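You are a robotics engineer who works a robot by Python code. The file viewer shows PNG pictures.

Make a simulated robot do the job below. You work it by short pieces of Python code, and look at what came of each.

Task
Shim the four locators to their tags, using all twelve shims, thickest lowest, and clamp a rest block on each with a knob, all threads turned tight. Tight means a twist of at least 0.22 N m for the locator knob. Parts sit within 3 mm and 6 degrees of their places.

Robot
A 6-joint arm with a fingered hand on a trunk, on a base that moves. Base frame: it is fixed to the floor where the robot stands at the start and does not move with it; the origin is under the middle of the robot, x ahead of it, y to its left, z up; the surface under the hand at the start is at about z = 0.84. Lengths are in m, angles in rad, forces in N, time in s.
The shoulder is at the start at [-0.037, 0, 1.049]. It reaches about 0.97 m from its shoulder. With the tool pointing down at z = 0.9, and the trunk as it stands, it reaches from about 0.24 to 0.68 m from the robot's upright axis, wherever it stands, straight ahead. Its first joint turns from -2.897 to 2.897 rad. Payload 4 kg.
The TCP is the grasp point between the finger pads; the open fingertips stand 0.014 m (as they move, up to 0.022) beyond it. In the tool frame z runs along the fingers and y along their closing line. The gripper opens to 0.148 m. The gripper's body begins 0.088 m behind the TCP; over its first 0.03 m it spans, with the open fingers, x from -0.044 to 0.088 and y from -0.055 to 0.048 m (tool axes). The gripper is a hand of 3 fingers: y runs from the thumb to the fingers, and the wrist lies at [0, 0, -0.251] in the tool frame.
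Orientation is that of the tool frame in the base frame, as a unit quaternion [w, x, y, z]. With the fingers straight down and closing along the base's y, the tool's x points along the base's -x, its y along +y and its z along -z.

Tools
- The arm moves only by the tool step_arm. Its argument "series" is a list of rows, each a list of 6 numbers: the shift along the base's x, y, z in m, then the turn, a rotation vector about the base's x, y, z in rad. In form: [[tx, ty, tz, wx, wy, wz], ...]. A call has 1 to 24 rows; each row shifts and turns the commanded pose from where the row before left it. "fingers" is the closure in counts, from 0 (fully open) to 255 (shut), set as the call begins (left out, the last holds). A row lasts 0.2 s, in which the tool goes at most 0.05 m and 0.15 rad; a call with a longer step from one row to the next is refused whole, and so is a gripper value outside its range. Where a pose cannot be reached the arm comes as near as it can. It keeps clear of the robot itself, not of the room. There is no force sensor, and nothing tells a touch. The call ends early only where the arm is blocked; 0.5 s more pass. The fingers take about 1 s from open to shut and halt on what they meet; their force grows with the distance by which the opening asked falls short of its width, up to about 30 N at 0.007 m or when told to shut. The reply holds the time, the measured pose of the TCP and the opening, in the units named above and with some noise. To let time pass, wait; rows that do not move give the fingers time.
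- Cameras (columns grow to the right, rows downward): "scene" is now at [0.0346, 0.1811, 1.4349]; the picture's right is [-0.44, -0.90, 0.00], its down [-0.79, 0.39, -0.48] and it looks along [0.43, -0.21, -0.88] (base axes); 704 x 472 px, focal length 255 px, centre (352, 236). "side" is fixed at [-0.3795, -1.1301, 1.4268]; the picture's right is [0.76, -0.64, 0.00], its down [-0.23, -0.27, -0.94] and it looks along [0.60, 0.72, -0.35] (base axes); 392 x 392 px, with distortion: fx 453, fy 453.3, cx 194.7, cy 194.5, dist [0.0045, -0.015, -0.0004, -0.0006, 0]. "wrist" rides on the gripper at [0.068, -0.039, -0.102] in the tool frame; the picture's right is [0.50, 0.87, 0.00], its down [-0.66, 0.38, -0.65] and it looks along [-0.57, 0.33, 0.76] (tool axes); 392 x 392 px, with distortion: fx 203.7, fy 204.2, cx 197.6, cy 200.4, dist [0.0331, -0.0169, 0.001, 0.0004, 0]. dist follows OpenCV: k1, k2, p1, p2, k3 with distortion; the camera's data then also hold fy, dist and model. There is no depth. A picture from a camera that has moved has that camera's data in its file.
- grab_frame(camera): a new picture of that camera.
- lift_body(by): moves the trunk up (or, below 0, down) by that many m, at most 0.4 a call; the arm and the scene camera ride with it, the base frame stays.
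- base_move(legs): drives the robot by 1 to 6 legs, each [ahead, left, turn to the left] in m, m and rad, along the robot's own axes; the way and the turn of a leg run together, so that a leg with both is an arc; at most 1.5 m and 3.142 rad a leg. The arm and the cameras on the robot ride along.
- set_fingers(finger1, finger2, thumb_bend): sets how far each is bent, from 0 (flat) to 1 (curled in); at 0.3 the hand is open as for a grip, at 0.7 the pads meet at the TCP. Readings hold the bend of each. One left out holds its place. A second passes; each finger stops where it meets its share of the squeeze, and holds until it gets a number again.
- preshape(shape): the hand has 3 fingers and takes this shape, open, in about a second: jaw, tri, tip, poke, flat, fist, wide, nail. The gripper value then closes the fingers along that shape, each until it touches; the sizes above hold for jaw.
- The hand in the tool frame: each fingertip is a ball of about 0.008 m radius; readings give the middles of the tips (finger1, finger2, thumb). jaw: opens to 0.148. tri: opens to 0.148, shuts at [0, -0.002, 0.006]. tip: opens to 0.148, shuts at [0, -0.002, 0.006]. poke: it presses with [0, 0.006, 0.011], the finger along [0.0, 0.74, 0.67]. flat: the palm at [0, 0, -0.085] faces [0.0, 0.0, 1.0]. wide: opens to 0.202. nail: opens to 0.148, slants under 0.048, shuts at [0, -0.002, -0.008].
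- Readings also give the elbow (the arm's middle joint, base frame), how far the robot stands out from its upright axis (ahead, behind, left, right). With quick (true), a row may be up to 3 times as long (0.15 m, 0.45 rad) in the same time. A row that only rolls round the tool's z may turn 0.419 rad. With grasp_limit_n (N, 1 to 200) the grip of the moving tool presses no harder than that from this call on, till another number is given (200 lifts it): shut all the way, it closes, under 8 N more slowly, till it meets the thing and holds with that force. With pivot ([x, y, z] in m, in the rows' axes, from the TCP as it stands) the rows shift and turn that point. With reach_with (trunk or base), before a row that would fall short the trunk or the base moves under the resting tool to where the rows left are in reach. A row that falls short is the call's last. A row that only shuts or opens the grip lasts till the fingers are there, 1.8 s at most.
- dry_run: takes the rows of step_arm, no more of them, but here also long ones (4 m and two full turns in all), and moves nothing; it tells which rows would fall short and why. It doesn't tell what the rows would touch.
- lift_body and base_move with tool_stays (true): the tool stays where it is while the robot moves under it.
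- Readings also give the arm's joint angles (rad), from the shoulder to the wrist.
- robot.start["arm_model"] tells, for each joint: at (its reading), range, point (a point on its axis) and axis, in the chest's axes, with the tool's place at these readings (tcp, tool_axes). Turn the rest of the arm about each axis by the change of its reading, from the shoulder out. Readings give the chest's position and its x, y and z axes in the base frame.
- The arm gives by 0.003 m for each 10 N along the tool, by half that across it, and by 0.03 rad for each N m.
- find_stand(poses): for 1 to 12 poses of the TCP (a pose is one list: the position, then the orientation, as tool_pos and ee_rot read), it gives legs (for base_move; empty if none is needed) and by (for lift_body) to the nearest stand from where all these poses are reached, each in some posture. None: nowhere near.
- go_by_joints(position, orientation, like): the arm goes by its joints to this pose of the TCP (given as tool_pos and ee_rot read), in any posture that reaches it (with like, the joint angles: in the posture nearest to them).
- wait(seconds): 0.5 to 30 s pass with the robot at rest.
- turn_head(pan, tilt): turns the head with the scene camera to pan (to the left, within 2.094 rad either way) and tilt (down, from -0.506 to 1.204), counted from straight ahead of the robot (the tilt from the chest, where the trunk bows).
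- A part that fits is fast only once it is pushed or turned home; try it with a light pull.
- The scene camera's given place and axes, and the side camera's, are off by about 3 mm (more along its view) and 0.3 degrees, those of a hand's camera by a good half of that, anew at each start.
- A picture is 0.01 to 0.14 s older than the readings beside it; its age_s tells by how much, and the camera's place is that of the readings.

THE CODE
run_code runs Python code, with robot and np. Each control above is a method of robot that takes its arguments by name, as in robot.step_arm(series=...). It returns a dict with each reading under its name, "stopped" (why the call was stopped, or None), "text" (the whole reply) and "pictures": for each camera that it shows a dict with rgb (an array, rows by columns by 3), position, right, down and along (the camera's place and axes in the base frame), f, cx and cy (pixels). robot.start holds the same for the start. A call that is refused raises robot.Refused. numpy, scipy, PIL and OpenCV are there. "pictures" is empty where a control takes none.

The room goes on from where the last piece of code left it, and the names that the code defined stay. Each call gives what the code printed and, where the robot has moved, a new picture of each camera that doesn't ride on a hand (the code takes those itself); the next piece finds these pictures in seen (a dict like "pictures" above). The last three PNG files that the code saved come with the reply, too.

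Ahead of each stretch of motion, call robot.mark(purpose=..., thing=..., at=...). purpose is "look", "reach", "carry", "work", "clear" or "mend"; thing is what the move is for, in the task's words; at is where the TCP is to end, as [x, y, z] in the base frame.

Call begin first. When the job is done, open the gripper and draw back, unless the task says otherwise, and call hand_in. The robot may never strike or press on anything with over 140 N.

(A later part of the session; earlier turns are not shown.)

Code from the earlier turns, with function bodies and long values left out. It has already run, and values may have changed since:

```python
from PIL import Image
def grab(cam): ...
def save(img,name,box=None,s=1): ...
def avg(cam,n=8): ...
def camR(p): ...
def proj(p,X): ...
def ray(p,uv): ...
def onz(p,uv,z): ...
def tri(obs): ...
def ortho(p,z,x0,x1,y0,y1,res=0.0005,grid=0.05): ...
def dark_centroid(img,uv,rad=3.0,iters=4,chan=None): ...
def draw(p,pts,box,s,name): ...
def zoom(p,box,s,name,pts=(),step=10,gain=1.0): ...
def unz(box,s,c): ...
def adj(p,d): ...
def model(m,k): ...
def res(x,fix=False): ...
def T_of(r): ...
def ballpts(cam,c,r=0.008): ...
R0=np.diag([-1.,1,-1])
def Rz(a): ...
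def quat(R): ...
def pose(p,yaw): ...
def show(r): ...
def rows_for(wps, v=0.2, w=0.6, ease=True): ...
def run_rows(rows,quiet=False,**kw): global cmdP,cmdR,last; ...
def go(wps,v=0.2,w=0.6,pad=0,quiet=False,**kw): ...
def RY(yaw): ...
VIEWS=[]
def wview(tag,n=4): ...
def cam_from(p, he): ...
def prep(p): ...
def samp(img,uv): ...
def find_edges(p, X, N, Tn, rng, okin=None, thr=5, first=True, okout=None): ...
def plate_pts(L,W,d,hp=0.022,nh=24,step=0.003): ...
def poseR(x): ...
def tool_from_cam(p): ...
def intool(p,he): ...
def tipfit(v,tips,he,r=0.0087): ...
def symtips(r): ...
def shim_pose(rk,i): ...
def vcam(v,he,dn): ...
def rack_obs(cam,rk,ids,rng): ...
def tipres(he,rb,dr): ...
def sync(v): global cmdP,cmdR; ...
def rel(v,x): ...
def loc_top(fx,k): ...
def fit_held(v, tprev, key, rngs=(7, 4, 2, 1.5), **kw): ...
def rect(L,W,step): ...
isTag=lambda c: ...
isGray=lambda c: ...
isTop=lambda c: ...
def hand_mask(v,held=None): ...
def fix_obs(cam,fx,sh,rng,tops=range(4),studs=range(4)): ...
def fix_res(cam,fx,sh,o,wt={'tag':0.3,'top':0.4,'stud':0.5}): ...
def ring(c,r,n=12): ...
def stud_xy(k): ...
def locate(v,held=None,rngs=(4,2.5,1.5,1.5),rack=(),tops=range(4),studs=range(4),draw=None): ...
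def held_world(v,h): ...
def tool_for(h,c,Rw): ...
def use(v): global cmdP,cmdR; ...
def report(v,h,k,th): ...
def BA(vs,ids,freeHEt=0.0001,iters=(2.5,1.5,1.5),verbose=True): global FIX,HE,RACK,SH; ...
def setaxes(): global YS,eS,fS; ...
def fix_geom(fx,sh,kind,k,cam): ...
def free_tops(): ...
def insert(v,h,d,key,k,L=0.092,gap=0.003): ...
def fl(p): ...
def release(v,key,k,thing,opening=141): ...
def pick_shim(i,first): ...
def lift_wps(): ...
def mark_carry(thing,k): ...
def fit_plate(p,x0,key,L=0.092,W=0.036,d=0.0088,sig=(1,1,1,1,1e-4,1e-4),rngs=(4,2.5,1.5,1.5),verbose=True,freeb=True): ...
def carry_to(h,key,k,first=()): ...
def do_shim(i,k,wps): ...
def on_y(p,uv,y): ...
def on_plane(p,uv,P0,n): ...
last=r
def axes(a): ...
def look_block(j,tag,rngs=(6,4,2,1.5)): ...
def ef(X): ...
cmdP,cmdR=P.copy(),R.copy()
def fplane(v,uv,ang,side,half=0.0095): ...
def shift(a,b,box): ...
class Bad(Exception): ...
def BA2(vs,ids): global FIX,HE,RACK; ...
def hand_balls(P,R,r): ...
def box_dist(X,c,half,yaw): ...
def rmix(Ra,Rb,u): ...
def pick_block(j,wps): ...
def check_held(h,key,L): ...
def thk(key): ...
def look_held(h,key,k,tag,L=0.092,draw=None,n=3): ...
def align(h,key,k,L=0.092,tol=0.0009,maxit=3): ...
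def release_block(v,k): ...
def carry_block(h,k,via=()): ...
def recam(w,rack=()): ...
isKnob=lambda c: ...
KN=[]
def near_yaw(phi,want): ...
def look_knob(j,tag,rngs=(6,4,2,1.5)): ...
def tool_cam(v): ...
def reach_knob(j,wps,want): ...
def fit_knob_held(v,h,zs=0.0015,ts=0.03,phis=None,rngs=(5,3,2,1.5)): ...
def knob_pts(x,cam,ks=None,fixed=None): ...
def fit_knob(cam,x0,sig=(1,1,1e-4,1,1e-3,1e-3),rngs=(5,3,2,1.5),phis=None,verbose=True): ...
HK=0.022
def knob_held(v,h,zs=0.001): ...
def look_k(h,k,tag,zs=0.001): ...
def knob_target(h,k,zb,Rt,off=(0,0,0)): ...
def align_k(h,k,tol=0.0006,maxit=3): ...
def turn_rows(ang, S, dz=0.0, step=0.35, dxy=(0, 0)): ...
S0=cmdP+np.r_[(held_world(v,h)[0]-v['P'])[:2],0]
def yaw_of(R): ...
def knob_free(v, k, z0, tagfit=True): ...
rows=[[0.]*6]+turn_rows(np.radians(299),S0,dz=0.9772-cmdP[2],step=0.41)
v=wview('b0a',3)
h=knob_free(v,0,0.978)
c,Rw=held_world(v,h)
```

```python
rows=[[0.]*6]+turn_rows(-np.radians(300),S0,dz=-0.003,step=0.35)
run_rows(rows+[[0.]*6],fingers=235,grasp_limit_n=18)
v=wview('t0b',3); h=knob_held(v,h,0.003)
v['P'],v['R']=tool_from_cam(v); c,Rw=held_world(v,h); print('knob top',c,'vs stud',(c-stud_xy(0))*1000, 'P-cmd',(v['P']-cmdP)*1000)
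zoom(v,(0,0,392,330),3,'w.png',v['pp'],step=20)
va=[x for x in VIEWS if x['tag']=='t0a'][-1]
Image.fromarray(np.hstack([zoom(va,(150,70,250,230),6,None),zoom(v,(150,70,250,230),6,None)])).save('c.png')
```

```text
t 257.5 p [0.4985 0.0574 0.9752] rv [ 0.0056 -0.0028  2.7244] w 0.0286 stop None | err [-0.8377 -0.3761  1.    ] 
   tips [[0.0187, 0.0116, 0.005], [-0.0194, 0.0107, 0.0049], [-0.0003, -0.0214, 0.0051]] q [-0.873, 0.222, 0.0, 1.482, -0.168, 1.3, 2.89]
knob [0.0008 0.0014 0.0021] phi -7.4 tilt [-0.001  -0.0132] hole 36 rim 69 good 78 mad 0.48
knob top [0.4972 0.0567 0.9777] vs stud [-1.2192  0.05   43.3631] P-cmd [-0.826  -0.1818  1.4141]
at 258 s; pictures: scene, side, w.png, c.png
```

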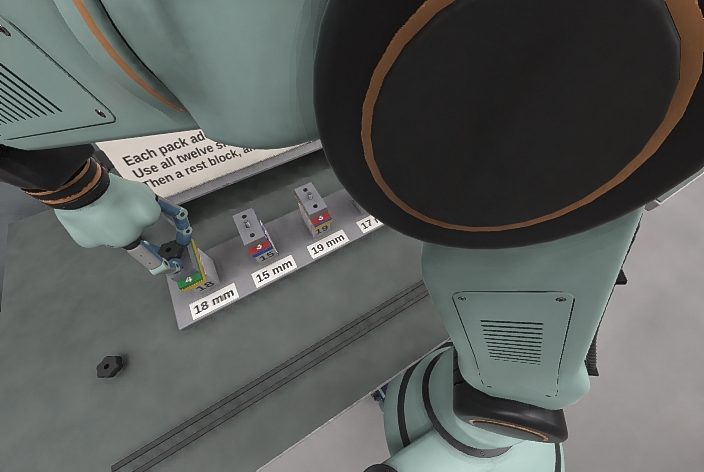

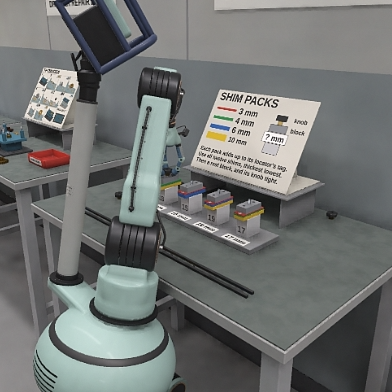

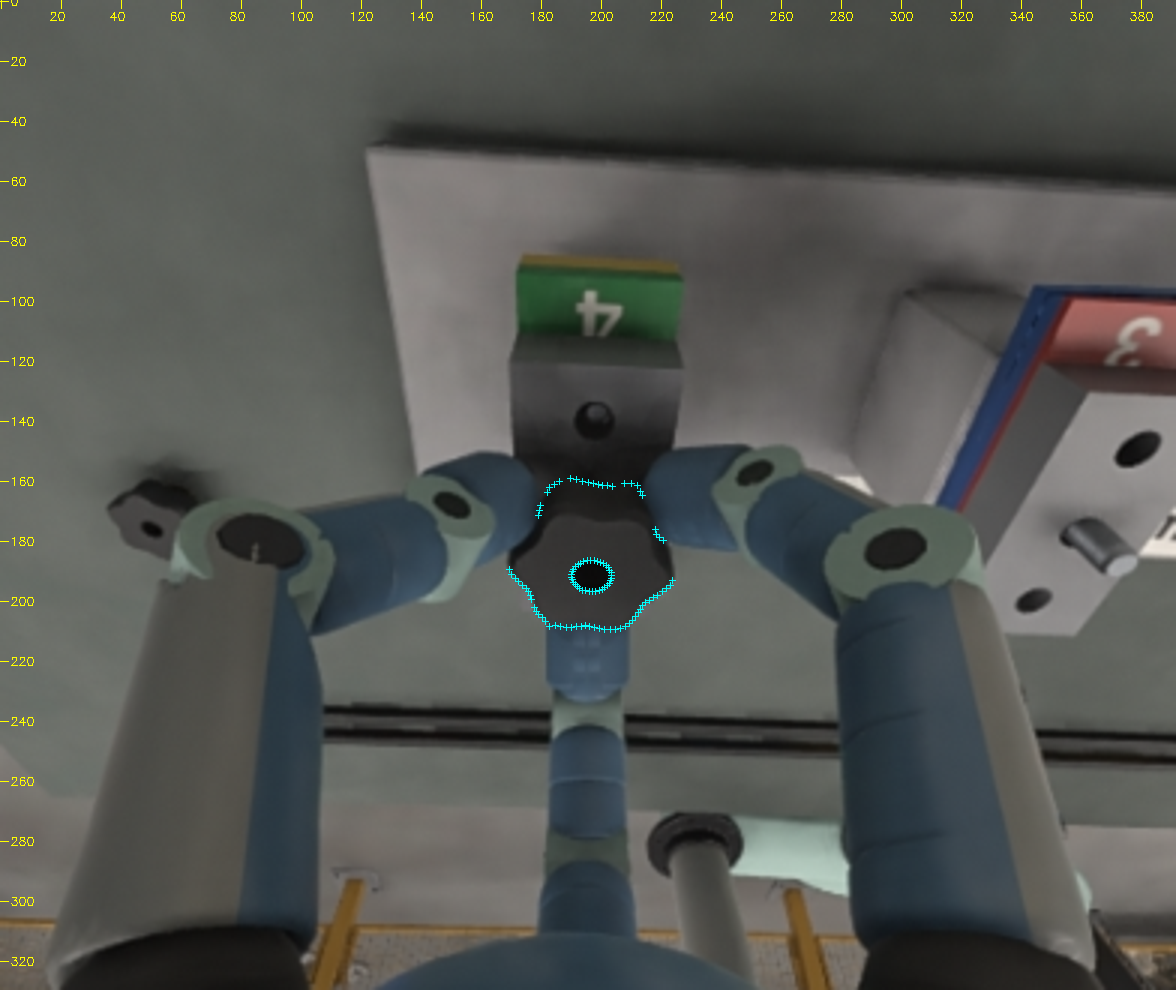

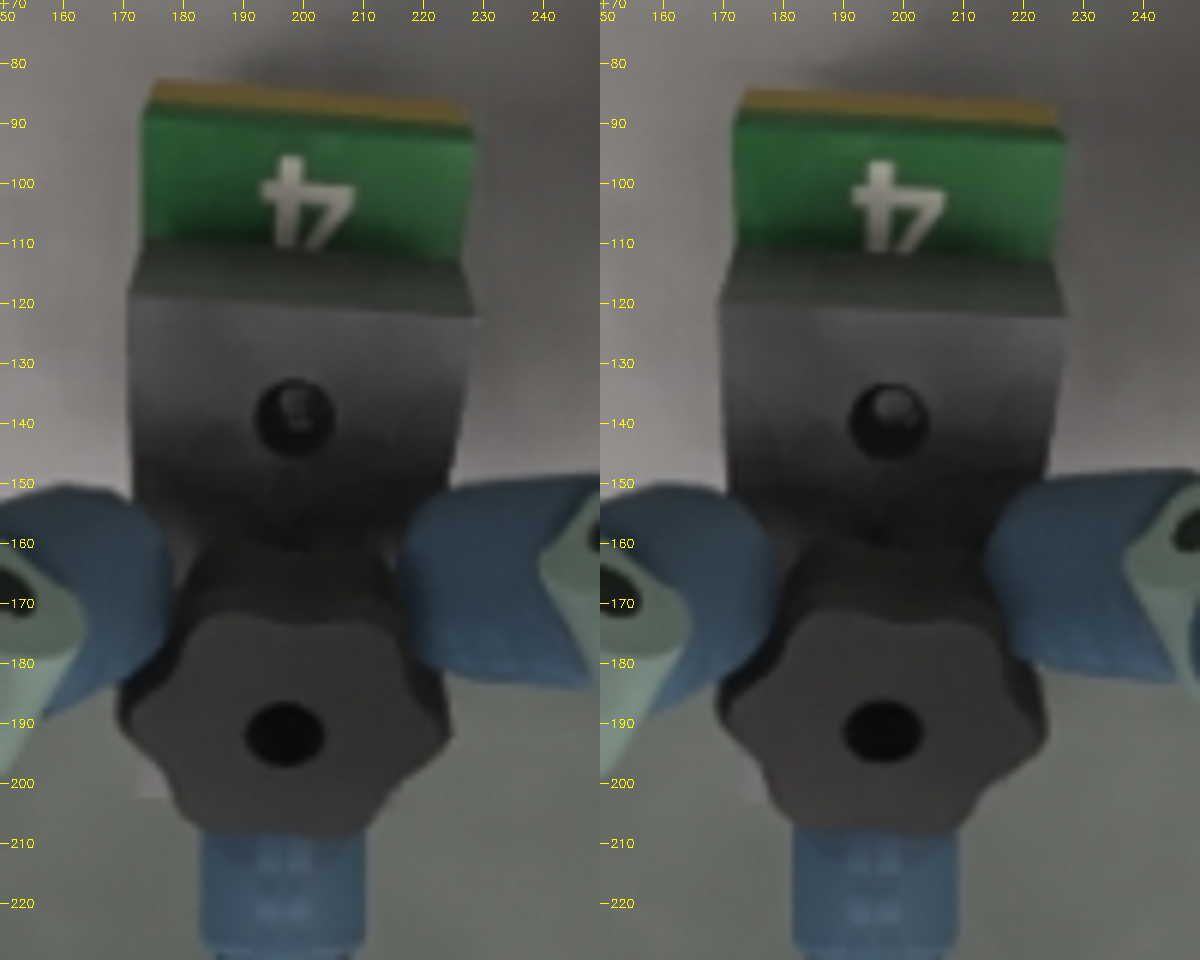

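```python
def axis_z(v,h,k):
    c,_=held_world(v,h); o=v['cam']['position']; r=c-o; S=stud_xy(k)
    t=((S-o)[:2]@r[:2])/(r[:2]@r[:2]); q=o+t*r
    return q[2]-S[2], np.linalg.norm((q-S)[:2])
def back(k,S,zt,ang=300,tag='b'):
    # open a little, turn the hand back, look
    rows=[[0.]*6]+turn_rows(np.radians(ang),S,dz=zt-cmdP[2],step=0.41)
    run_rows(rows+[[0.]*6],quiet=True,fingers=176)
    if last['stopped']: raise Bad('stopped')
    v=wview(tag,3); h=knob_free(v,k,zt+0.001)
    locate(v,(h,0.036,HK),tops=[],studs=[])
    c,Rw=held_world(v,h); z,m=axis_z(v,h,k); v['h']=h
    print('  free knob vs stud',(c-stud_xy(k))*1000,'axis z %.2f miss %.2f'%(z*1000,m*1000),'P-cmd',(v['P']-cmdP)*1000,'q7',last['joint angles'][6])
    return v,h,z
def stroke(k,S,ang,dz,h,lim=18,grip=True,step=0.41,tag='t'):
    rows=([[0.]*6] if grip else [])+turn_rows(-np.radians(ang),S,dz=dz,step=step)
    run_rows(rows+[[0.]*6],quiet=True,fingers=235,grasp_limit_n=lim)
    if last['stopped']: raise Bad('stopped')
    v=wview(tag,2); hand_mask(v); v['P'],v['R']=tool_from_cam(v)
    hh,pp,nh=fit_knob_held(v,h,zs=0.003,ts=0.01,phis=h[3]+np.radians([0,-15,15,30]),rngs=(6,4,2,1.5)); v['pp']=pp
    hh[3]=(hh[3]+np.pi/6)%(np.pi/3)-np.pi/6; v['h']=hh
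    print('  after stroke: lag phi %.1f'%np.degrees(hh[3]),'yaw-cmd %.4f'%((yaw_of(v['R'])-yaw_of(cmdR)+np.pi)%(2*np.pi)-np.pi),'P-cmd',(v['P']-cmdP)*1000,'q7',last['joint angles'][6],'w',last['gripper_width'],last['bend'])
    return v,hh
vb=[x for x in VIEWS if x['tag']=='b0a'][-1]; print(axis_z(vb,np.array([0.0006,0.0017,0.0009,-0.0638,-0.0004,0.0004]),0))
v,h,z=back(0,S0,0.9762,tag='b0b')
if abs(h[3])>0.25: raise Bad('phase')
v,h=stroke(0,S0,298,-0.0022,h,tag='t0c')
if abs(h[3])>0.2: raise Bad('lag')
v,h,z=back(0,S0,0.9752,ang=298,tag='b0c')
```

```text
(np.float64(0.044812855233040017), np.float64(0.0005904221890115169))
knob [-0.0004  0.002   0.0006] phi -7.6 tilt [-0.0006 -0.    ] hole 36 rim 71 good 91 mad 0.38
locate dn [ 0.8882 -0.5631 -0.0317 -0.0023 -0.0368  0.1504] [('tag', 0, 28), ('tag', 1, 33)] mad 0.13
  free knob vs stud [-0.4257  0.6554 42.6766] axis z 43.70 miss 0.05 P-cmd [-0.0008  1.2521  0.2492] q7 -2.349
knob [-0.0002  0.0015  0.0019] phi -9.8 tilt [ 0.     -0.0037] hole 36 rim 66 good 84 mad 0.36
  after stroke: lag phi -9.8 yaw-cmd -0.0023 P-cmd [-1.7847  1.7912  0.1435] q7 2.852 w 0.03 [0.63, 0.63, 0.62]
knob [0.0011 0.0009 0.0001] phi -7.0 tilt [-0.0006  0.0005] hole 36 rim 76 good 101 mad 0.42
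locate dn [-0.0038 -0.2355  0.0722 -0.0173  0.0287  0.1792] [('tag', 0, 27), ('tag', 1, 33)] mad 0.22
  free knob vs stud [-0.3489  0.6107 41.1467] axis z 42.05 miss 0.07 P-cmd [-0.9303 -0.43    0.148 ] q7 -2.349
at 269 s; pictures: scene, side
```

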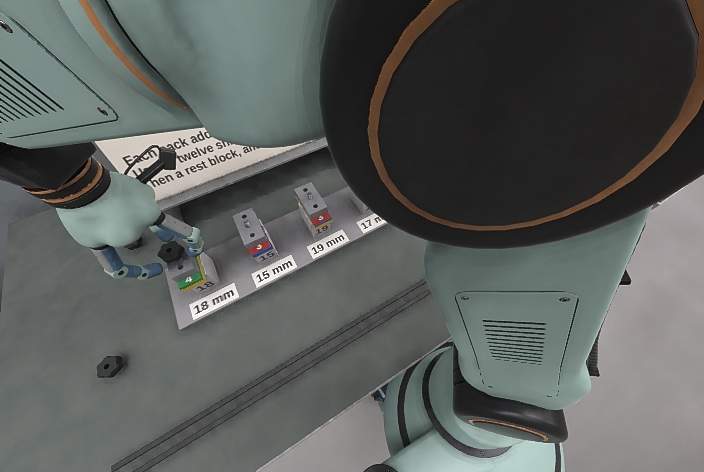

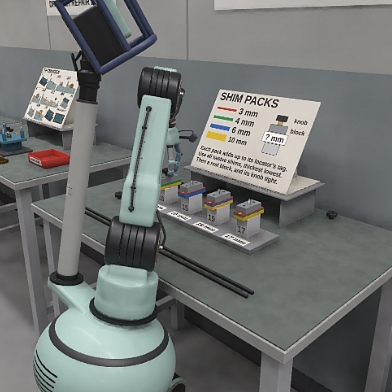

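```python
v,h=stroke(0,S0,180,-0.0015,h,lim=24,tag='t0d')
ph0=h[3]; done=180
while done<300 and h[3]<ph0+np.radians(6) and h[3]<0.05:
    a=min(40,300-done); v,h=stroke(0,S0,a,-0.00017,h,lim=24,grip=False,step=0.25,tag='t0d'); done+=a
print(done)
zoom(v,(120,70,280,240),6,'w.png',v['pp'])
```

```text
knob [0.0008 0.0011 0.0014] phi -8.7 tilt [-0.0029 -0.0034] hole 36 rim 67 good 80 mad 0.51
  after stroke: lag phi -8.7 yaw-cmd -0.0047 P-cmd [-1.8592  1.1639  1.3873] q7 0.808 w 0.0303 [0.63, 0.62, 0.62]
knob [0.0008 0.0014 0.0013] phi -9.6 tilt [-0.0073 -0.0005] hole 36 rim 69 good 82 mad 0.54
  after stroke: lag phi -9.6 yaw-cmd -0.0067 P-cmd [-0.065   0.4399  0.5648] q7 1.504 w 0.0304 [0.63, 0.62, 0.62]
knob [0.0006 0.0014 0.0017] phi -9.3 tilt [-0.0112  0.0039] hole 36 rim 67 good 80 mad 0.35
  after stroke: lag phi -9.3 yaw-cmd -0.0042 P-cmd [0.0701 0.0267 1.4335] q7 2.196 w 0.03 [0.63, 0.62, 0.62]
knob [0.0004 0.0015 0.0019] phi -8.7 tilt [-0.0076  0.0037] hole 36 rim 65 good 77 mad 0.49
  after stroke: lag phi -8.7 yaw-cmd -0.0049 P-cmd [-0.1977  0.4967  0.442 ] q7 2.89 w 0.0299 [0.63, 0.63, 0.62]
300
at 275 s; pictures: scene, side, w.png
```

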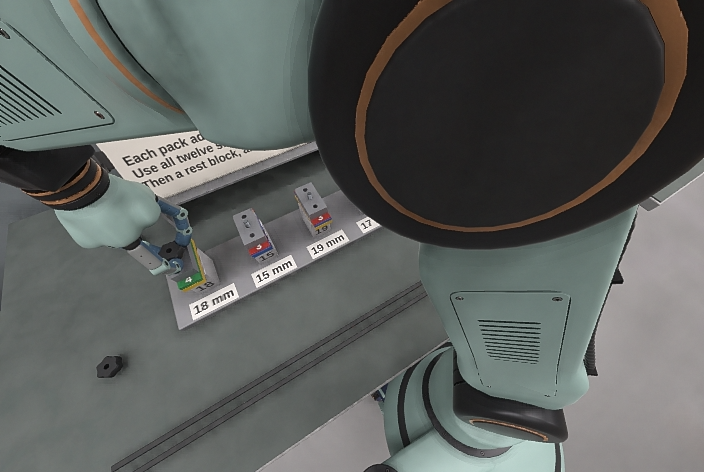

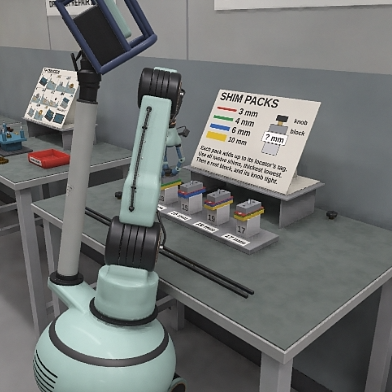

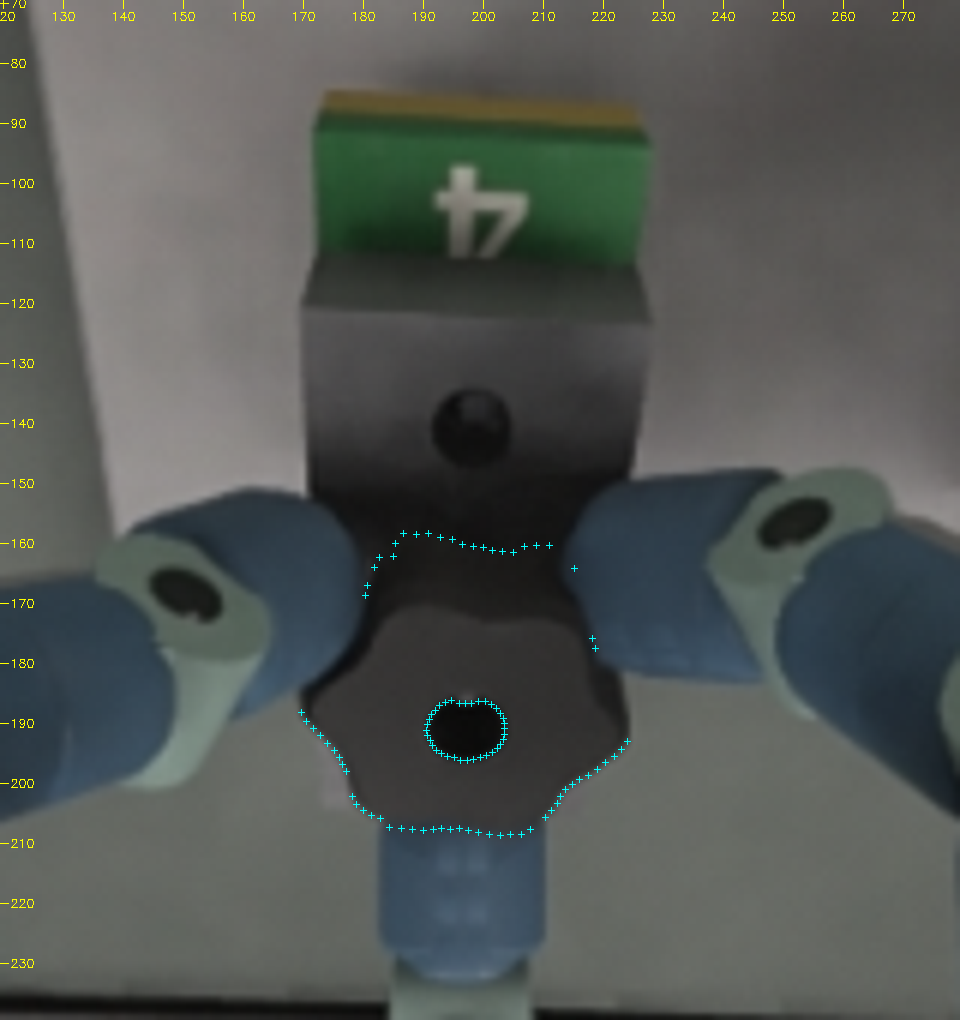

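```python
v,h,z=back(0,S0,0.9740,ang=296,tag='b0d')
zoom(v,(120,70,280,240),6,'w.png',v['pp'])
```

```text
knob [-0.0001  0.0012  0.0006] phi -5.1 tilt [-0.      0.0005] hole 36 rim 76 good 101 mad 0.37
locate dn [ 0.2557  0.5515 -0.7501  0.0865 -0.0795  0.0766] [('tag', 0, 29), ('tag', 1, 33)] mad 0.15
  free knob vs stud [-0.2738  0.5162 40.7482] axis z 41.50 miss 0.04 P-cmd [-0.6803  0.7126  0.4895] q7 -2.283
at 279 s; pictures: scene, side, w.png
```

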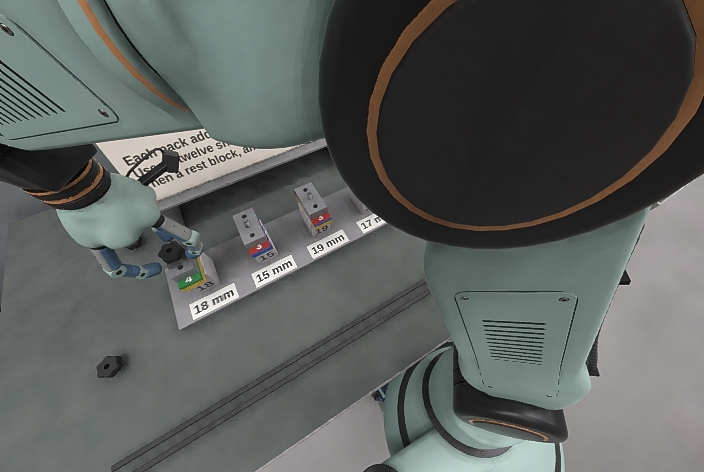

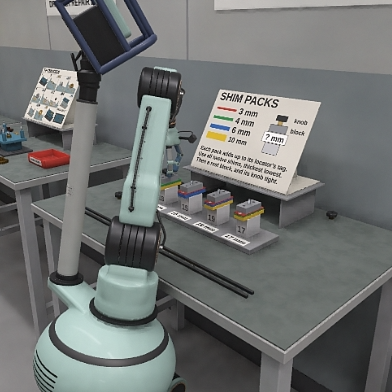

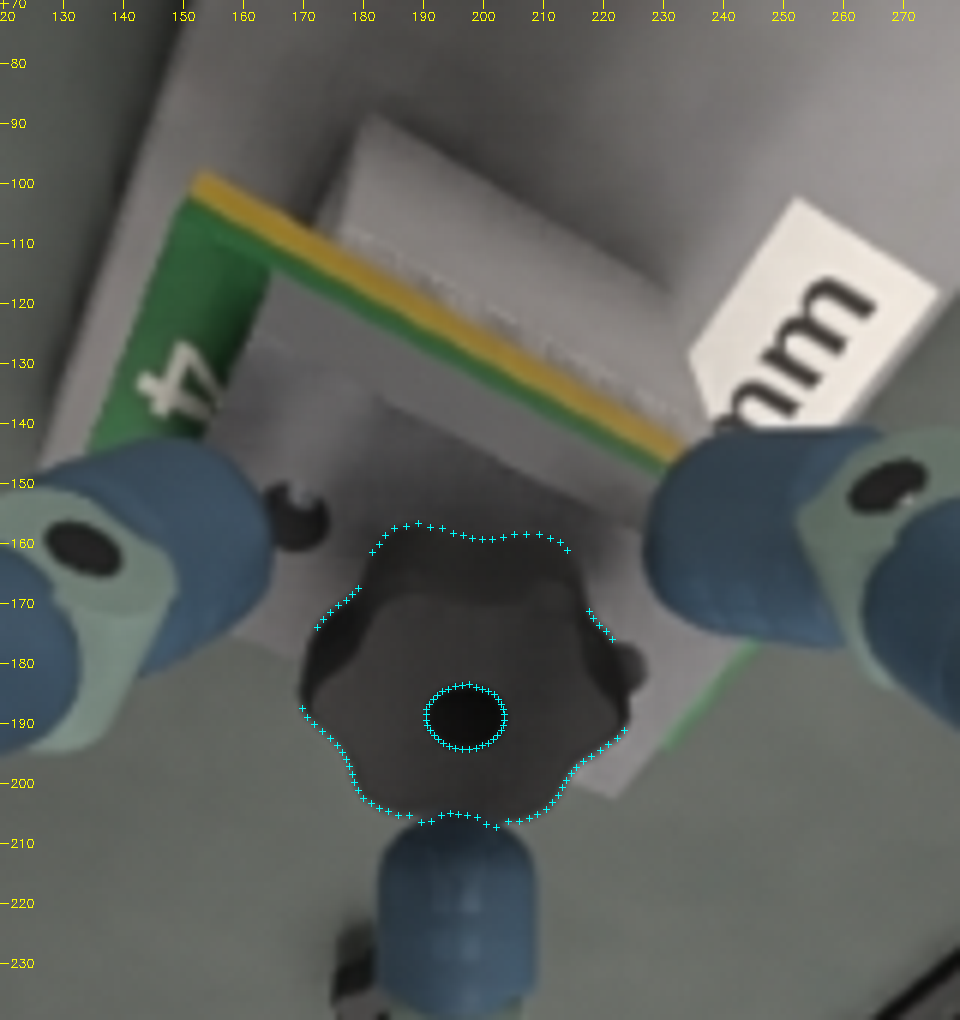

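```python
def finish(k,S,h,first,total,seg=45,lim=24):
    v,h=stroke(k,S,first,-0.0003-first/360*0.00125,h,lim=lim,step=0.35,tag='fin'); done=first; ph0=min(h[3],-0.05)
    while done<total and h[3]<ph0+np.radians(6) and h[3]>ph0-np.radians(9):
        a=min(seg,total-done); v,h=stroke(k,S,a,-a/360*0.00125,h,lim=lim,grip=False,step=0.27,tag='fin'); done+=a
    print('turned',done); return v,h,done
v,h,done=finish(0,S0,h,45,295)
zoom(v,(120,70,280,240),6,'w.png',v['pp'])
```

```text
knob [-0.0005  0.0012  0.0014] phi -6.9 tilt [-0.001   0.0022] hole 36 rim 68 good 90 mad 0.44
  after stroke: lag phi -6.9 yaw-cmd -0.0004 P-cmd [ 0.0896  0.9921 -0.6535] q7 -1.491 w 0.0301 [0.62, 0.63, 0.62]
knob [-0.0003  0.001   0.0015] phi -7.4 tilt [-0.0023  0.0066] hole 36 rim 68 good 87 mad 0.45
  after stroke: lag phi -7.4 yaw-cmd -0.0072 P-cmd [0.8941 0.1371 0.4194] q7 -0.695 w 0.0305 [0.63, 0.63, 0.62]
knob [-0.0001  0.0011  0.0015] phi -8.5 tilt [-0.0091  0.0085] hole 36 rim 69 good 95 mad 0.33
  after stroke: lag phi -8.5 yaw-cmd 0.0008 P-cmd [-0.9939 -0.3702  0.8119] q7 0.087 w 0.0305 [0.63, 0.63, 0.62]
knob [-0.0002  0.0013  0.002 ] phi -8.8 tilt [-0.0015 -0.0011] hole 36 rim 70 good 87 mad 0.41
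  after stroke: lag phi -8.8 yaw-cmd -0.0054 P-cmd [-1.6992  0.9856  0.9069] q7 0.874 w 0.0306 [0.63, 0.63, 0.62]
knob [-0.0003  0.0014  0.0021] phi -8.9 tilt [-0.0054 -0.003 ] hole 36 rim 70 good 92 mad 0.42
  after stroke: lag phi -8.9 yaw-cmd -0.0021 P-cmd [-1.2378 -0.659   1.1632] q7 1.656 w 0.0304 [0.63, 0.63, 0.62]
knob [-0.0004  0.0015  0.0019] phi -9.1 tilt [-0.007  -0.0058] hole 36 rim 67 good 89 mad 0.36
  after stroke: lag phi -9.1 yaw-cmd -0.0057 P-cmd [-2.0424 -0.0122 -0.8805] q7 2.44 w 0.0304 [0.63, 0.63, 0.62]
knob [-0.0005  0.0017  0.0018] phi -8.0 tilt [-0.0083 -0.002 ] hole 36 rim 68 good 85 mad 0.50
  after stroke: lag phi -8.0 yaw-cmd -0.0069 P-cmd [-1.206   0.5823  0.2246] q7 2.878 w 0.0304 [0.62, 0.63, 0.62]
turned 295
at 287 s; pictures: scene, side, w.png
```

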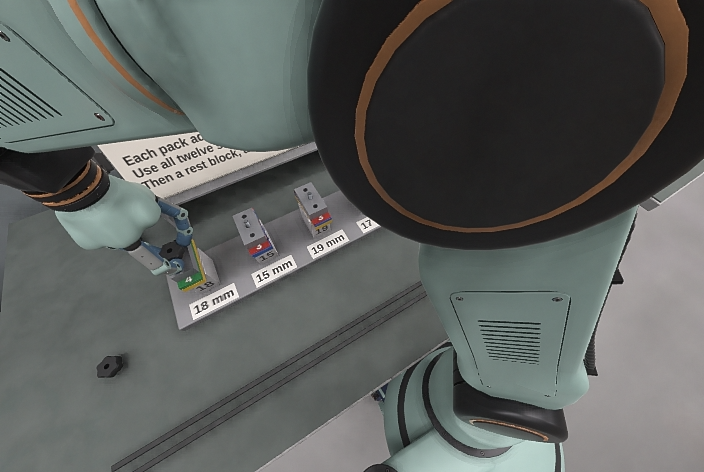

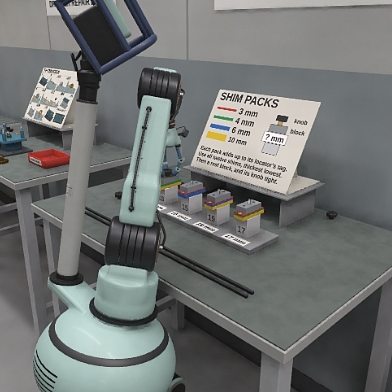

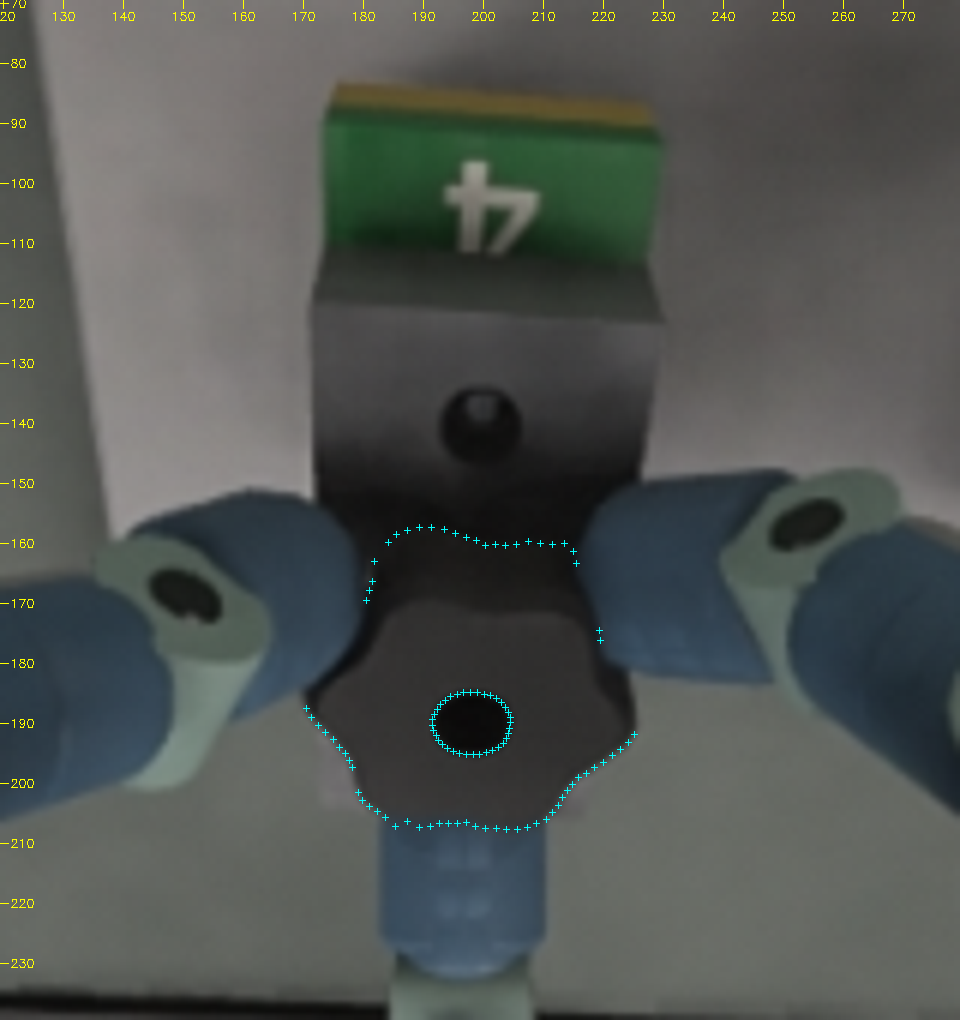

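```python
v,h,z=back(0,S0,0.9732,ang=297,tag='b0e')
if abs(h[3])>0.25: raise Bad('phase')
v,h,done=finish(0,S0,h,45,296)
zoom(v,(120,70,280,240),6,'w.png',v['pp'])
```

```text
knob [-0.0004  0.0016  0.0004] phi -5.1 tilt [-0.0004  0.0002] hole 36 rim 77 good 96 mad 0.32
locate dn [ 0.2466  0.1569 -0.9948  0.1113 -0.076   0.0822] [('tag', 0, 29), ('tag', 1, 33)] mad 0.14
  free knob vs stud [-0.2173  0.6538 39.4873] axis z 40.35 miss 0.19 P-cmd [-0.2249  1.1964  0.1732] q7 -2.313
knob [-0.0004  0.0014  0.0017] phi -6.6 tilt [-0.0006  0.0028] hole 36 rim 69 good 96 mad 0.38
  after stroke: lag phi -6.6 yaw-cmd -0.0073 P-cmd [-0.5054  1.1866 -1.1048] q7 -1.518 w 0.0291 [0.63, 0.63, 0.63]
knob [-0.0007  0.0015  0.0015] phi -2.6 tilt [-0.0003  0.007 ] hole 36 rim 68 good 91 mad 0.45
  after stroke: lag phi -2.6 yaw-cmd 0.0026 P-cmd [ 1.8818 -0.3011  0.2833] q7 -0.738 w 0.0291 [0.62, 0.63, 0.63]
knob [-0.      0.0016  0.0022] phi 19.5 tilt [0.0056 0.0075] hole 36 rim 56 good 87 mad 0.27
  after stroke: lag phi 19.5 yaw-cmd 0.0070 P-cmd [-0.9306 -0.1594 -0.7647] q7 0.044 w 0.0289 [0.63, 0.63, 0.63]
turned 135
at 296 s; pictures: scene, side, w.png
```

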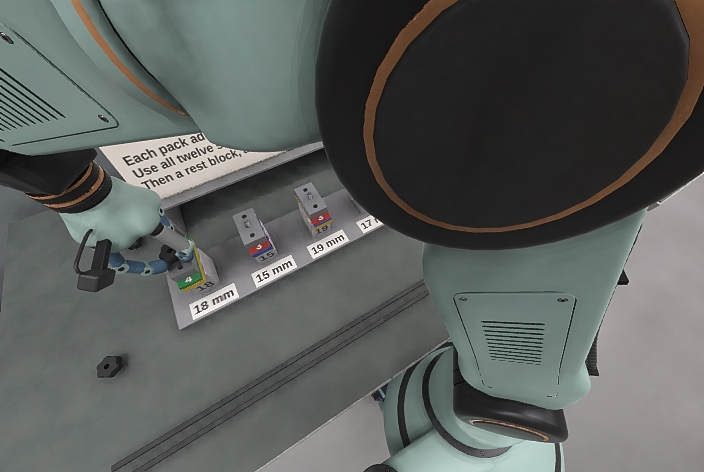

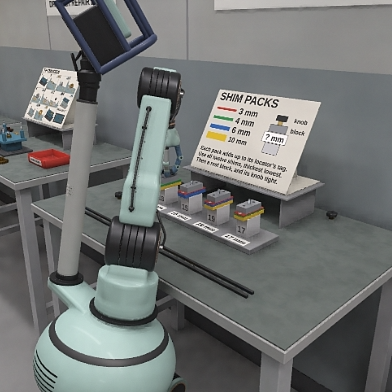

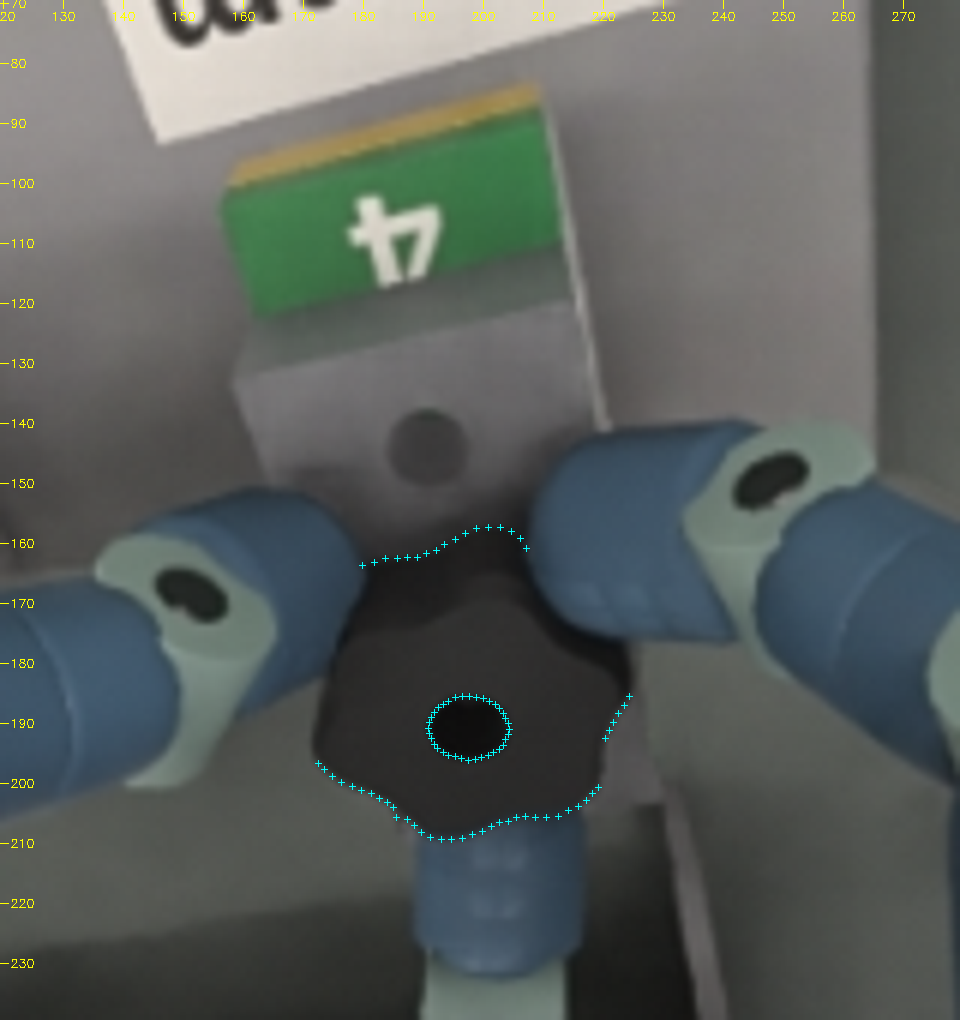

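```python
def tight_look(k,h,tag):
    v=wview(tag,4); hand_mask(v); v['P'],v['R']=tool_from_cam(v)
    hh,pp,nh=fit_knob_held(v,h,zs=0.003,ts=0.01,phis=h[3]+np.radians([0,-15,15,30]),rngs=(6,4,2,1.5)); v['pp']=pp
    y0=yaw_of(v['R']); locate(v,(hh,0.036,HK),tops=[],studs=[]); v['h']=hh
    wr=lambda a:(a+np.pi)%(2*np.pi)-np.pi
    print('  knob world phi %.1f'%(np.degrees(yaw_of(v['R'])+hh[3])%60),'lag %.1f'%np.degrees(hh[3]),'yaw-cmd read %.4f tags %.4f'%(wr(y0-yaw_of(cmdR)),wr(yaw_of(v['R'])-yaw_of(cmdR))),'axis z %.2f'%(axis_z(v,hh,k)[0]*1000),'q7',last['joint angles'][6],'tips',last['fingertips'])
    return v,hh
v,h=tight_look(0,h,'tt0a'); va=v
run_rows([[0.]*6]+turn_rows(-np.radians(15),S0,step=0.09)+[[0.]*6],quiet=True,fingers=255,grasp_limit_n=40)
v,h=tight_look(0,h,'tt0b')
Image.fromarray(np.hstack([zoom(va,(140,110,260,250),5,None),zoom(v,(140,110,260,250),5,None)])).save('c.png')
```

```text
knob [-0.0001  0.0015  0.0022] phi 19.5 tilt [0.0093 0.0071] hole 36 rim 56 good 88 mad 0.24
locate dn [ 0.7013 -0.257   0.4541 -0.0882 -0.0767  0.9588] [('tag', 0, 78), ('tag', 1, 78), ('tag', 2, 7)] mad 0.31
  knob world phi 39.4 lag 19.5 yaw-cmd read 0.0070 tags 0.0080 axis z 40.08 q7 0.044 tips [[0.0227, 0.0058, 0.005], [-0.0152, 0.0155, 0.0046], [-0.0002, -0.0199, 0.0056]]
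knob [0.0006 0.001  0.0023] phi 18.3 tilt [0.0132 0.0151] hole 36 rim 59 good 79 mad 0.41
locate dn [-0.052  -0.5227 -0.3551 -0.1189  0.012   0.6797] [('tag', 0, 75), ('tag', 1, 78), ('tag', 2, 46)] mad 0.22
  knob world phi 23.8 lag 18.3 yaw-cmd read 0.0169 tags 0.0176 axis z 40.40 q7 0.298 tips [[0.018, 0.011, 0.0058], [-0.0179, 0.0131, 0.005], [-0.0002, -0.0199, 0.0056]]
at 297 s; pictures: scene, side, c.png
```

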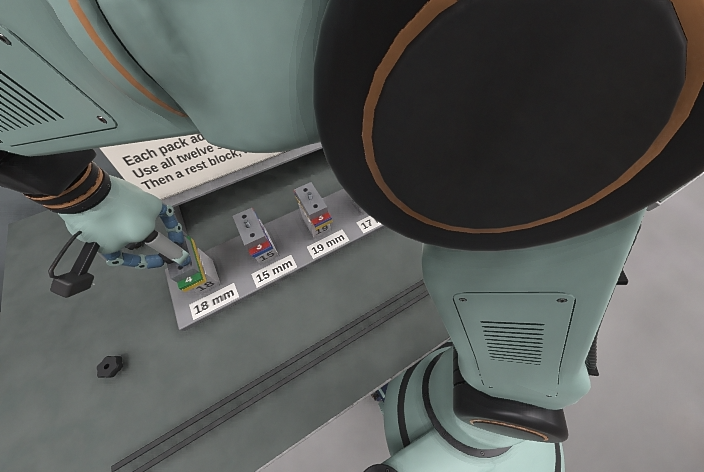

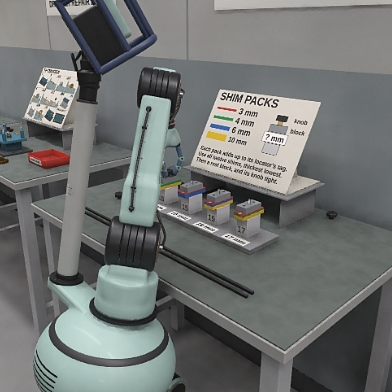

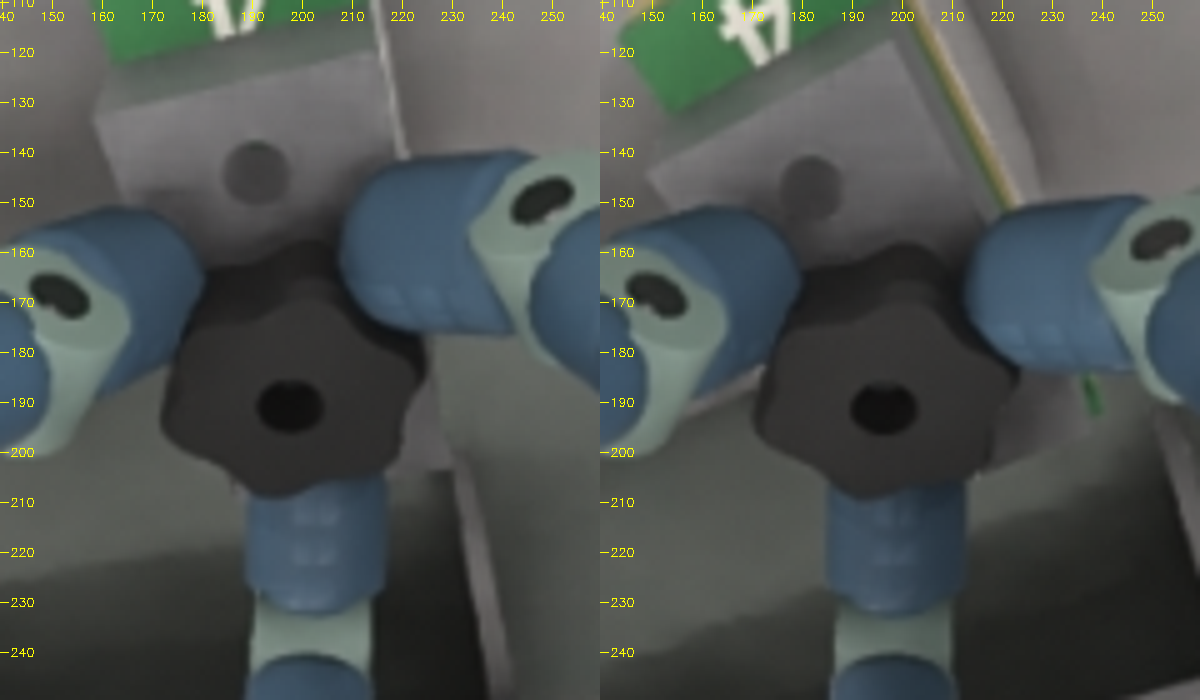

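```python
robot.mark(purpose='clear',thing='knob on the 18 mm locator',at=fl(cmdP))
run_rows([[0.]*6],quiet=True,fingers=158)
v,h=tight_look(0,h,'tt0c')
print(KN)
for j in (1,2): print(j,near_yaw(KN[j][3],-0.7),near_yaw(KN[j][3],0.0),near_yaw(KN[j][3],1.0))
print(yaw_of(cmdR),last['joint angles'])
```

```text
knob [0.0012 0.001  0.0034] phi 19.2 tilt [0.013  0.0201] hole 36 rim 69 good 92 mad 0.24
locate dn [ 0.367  -1.5423 -0.8205 -0.1199 -0.0718  0.3584] [('tag', 0, 70), ('tag', 1, 78), ('tag', 2, 28)] mad 0.24
  knob world phi 23.8 lag 19.2 yaw-cmd read 0.0012 tags 0.0016 axis z 40.92 q7 0.316 tips [[0.0312, 0.0173, 0.0059], [-0.0316, 0.0174, 0.0056], [0.0005, -0.0361, 0.0056]]
[array([0.3649, 0.0689, 0.8616, 0.623 , 0.0002, 0.0002]), array([ 0.4109,  0.2338,  0.8616,  0.066 , -0.0003, -0.0001]), array([ 0.6487,  0.1824,  0.8616, -0.3035, -0.    ,  0.    ]), array([ 0.8462, -0.3705,  0.8616,  0.3558, -0.    ,  0.0001])]
1 -0.9812176638795834 0.06597988731701418 1.1131774385136117
2 -0.30346979317591155 -0.30346979317591155 0.743727758020686
-0.9689227988373309 [-0.88, 0.222, 0.0, 1.496, -0.182, 1.293, 0.316]
at 299 s; pictures: scene, side
```

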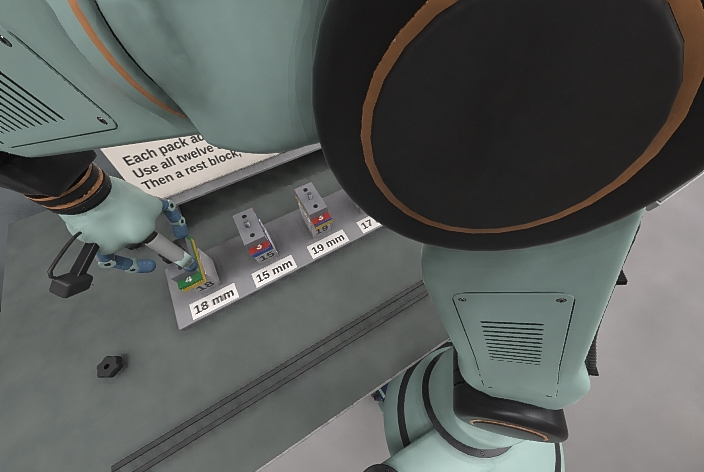

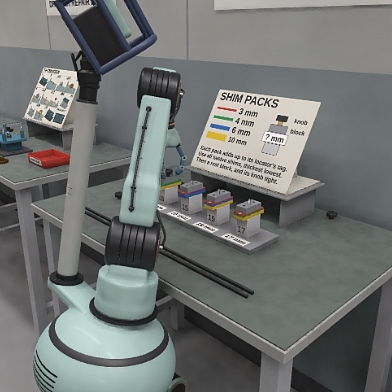

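```python
use(v)
robot.mark(purpose='reach',thing='second knob',at=fl(KN[1][:3]))
P=cmdP.copy()
v,x,t=reach_knob(1,[(P+[0,0,0.028],cmdR,0.12),(np.array([0.478,0.105,1.008]),RY(-0.72),0.2),(np.array([0.43,0.205,0.96]),RY(-0.2),0.22)],0.07)
zoom(v,(120,70,280,240),6,'w.png',v['pp'])
```

```text
true-cmd [-0.4136  0.8169 -0.916 ] [-0.0064 -0.0002  0.0016]
knob [0.4094 0.2342 0.8616] phi 4.4 tilt [-0.0004  0.0002] hole 36 rim 74 good 106 mad 0.31
  true-cmd [-0.0117  1.5818  1.6771] [ 0.0016  0.0045 -0.0027]
knob [0.4097 0.2348 0.8617] phi 4.5 tilt [-0.0004  0.0003] hole 36 rim 61 good 84 mad 0.38
  in tool [-0.6791  1.3608 -1.7945]
  true-cmd [-0.2382 -0.8088 -0.8937] [-0.001  -0.0039  0.005 ]
at 303 s; pictures: scene, side, w.png
```

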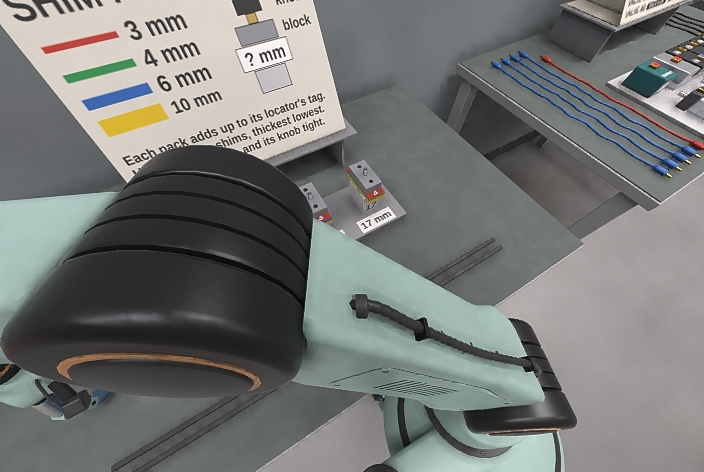

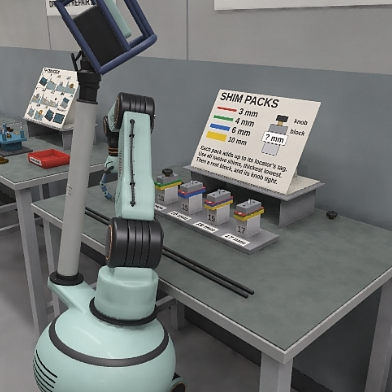

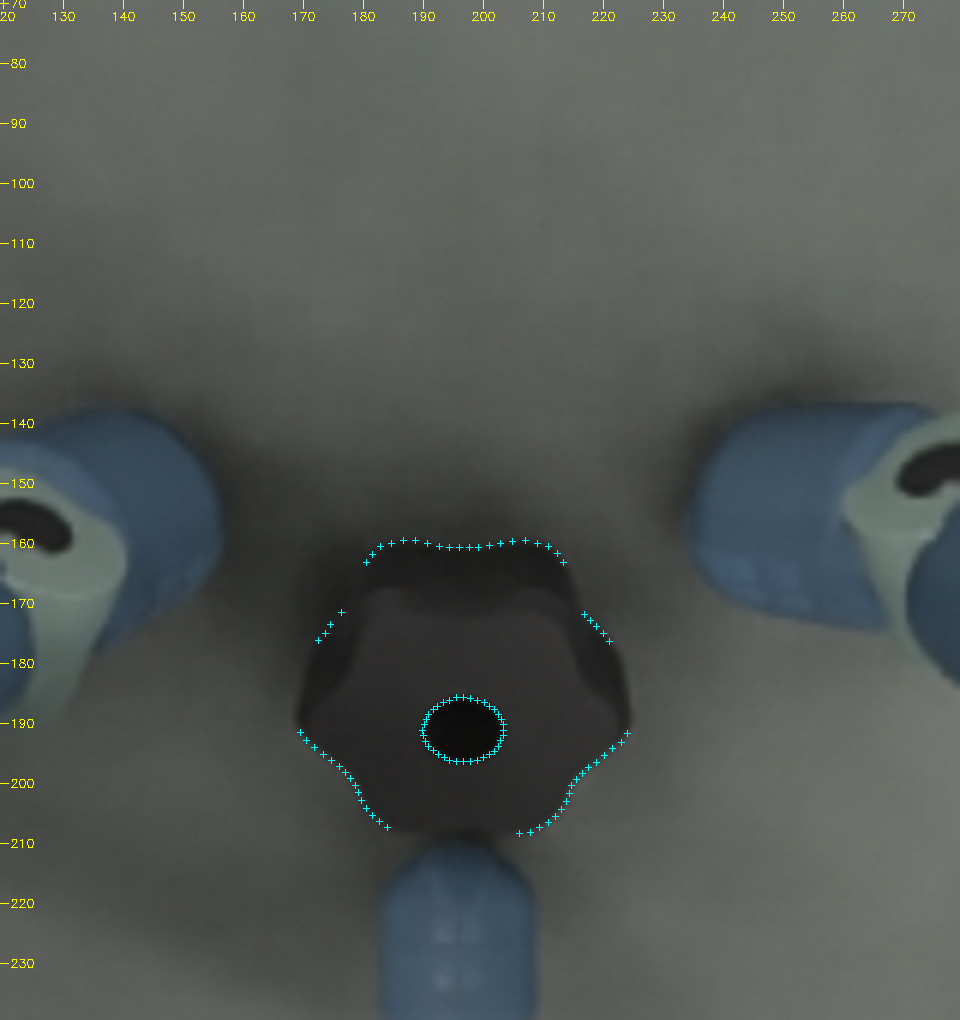

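```python
run_rows([[0,0,0.0005,0,0,0],[0.]*6],quiet=True,fingers=235,grasp_limit_n=18)
robot.mark(purpose='carry',thing='second knob to the 15 mm locator',at=fl(stud_xy(1)+[0,0,0.044]))
go([(cmdP+[0,0,0.04],cmdR,0.1)],quiet=True)
v=wview('heldK1',2); hand_mask(v); v['P'],v['R']=tool_from_cam(v)
h=knob_held(v,np.array([0,0.0012,0.0015,-0.03,0,0]),0.001); print(h)
```

```text
knob [0.0021 0.0017 0.0034] phi 1.3 tilt [-0.0085  0.0087] hole 36 rim 71 good 96 mad 0.41
[ 0.0021  0.0017  0.0034  0.0233 -0.0085  0.0087]
at 305 s; pictures: scene, side
```

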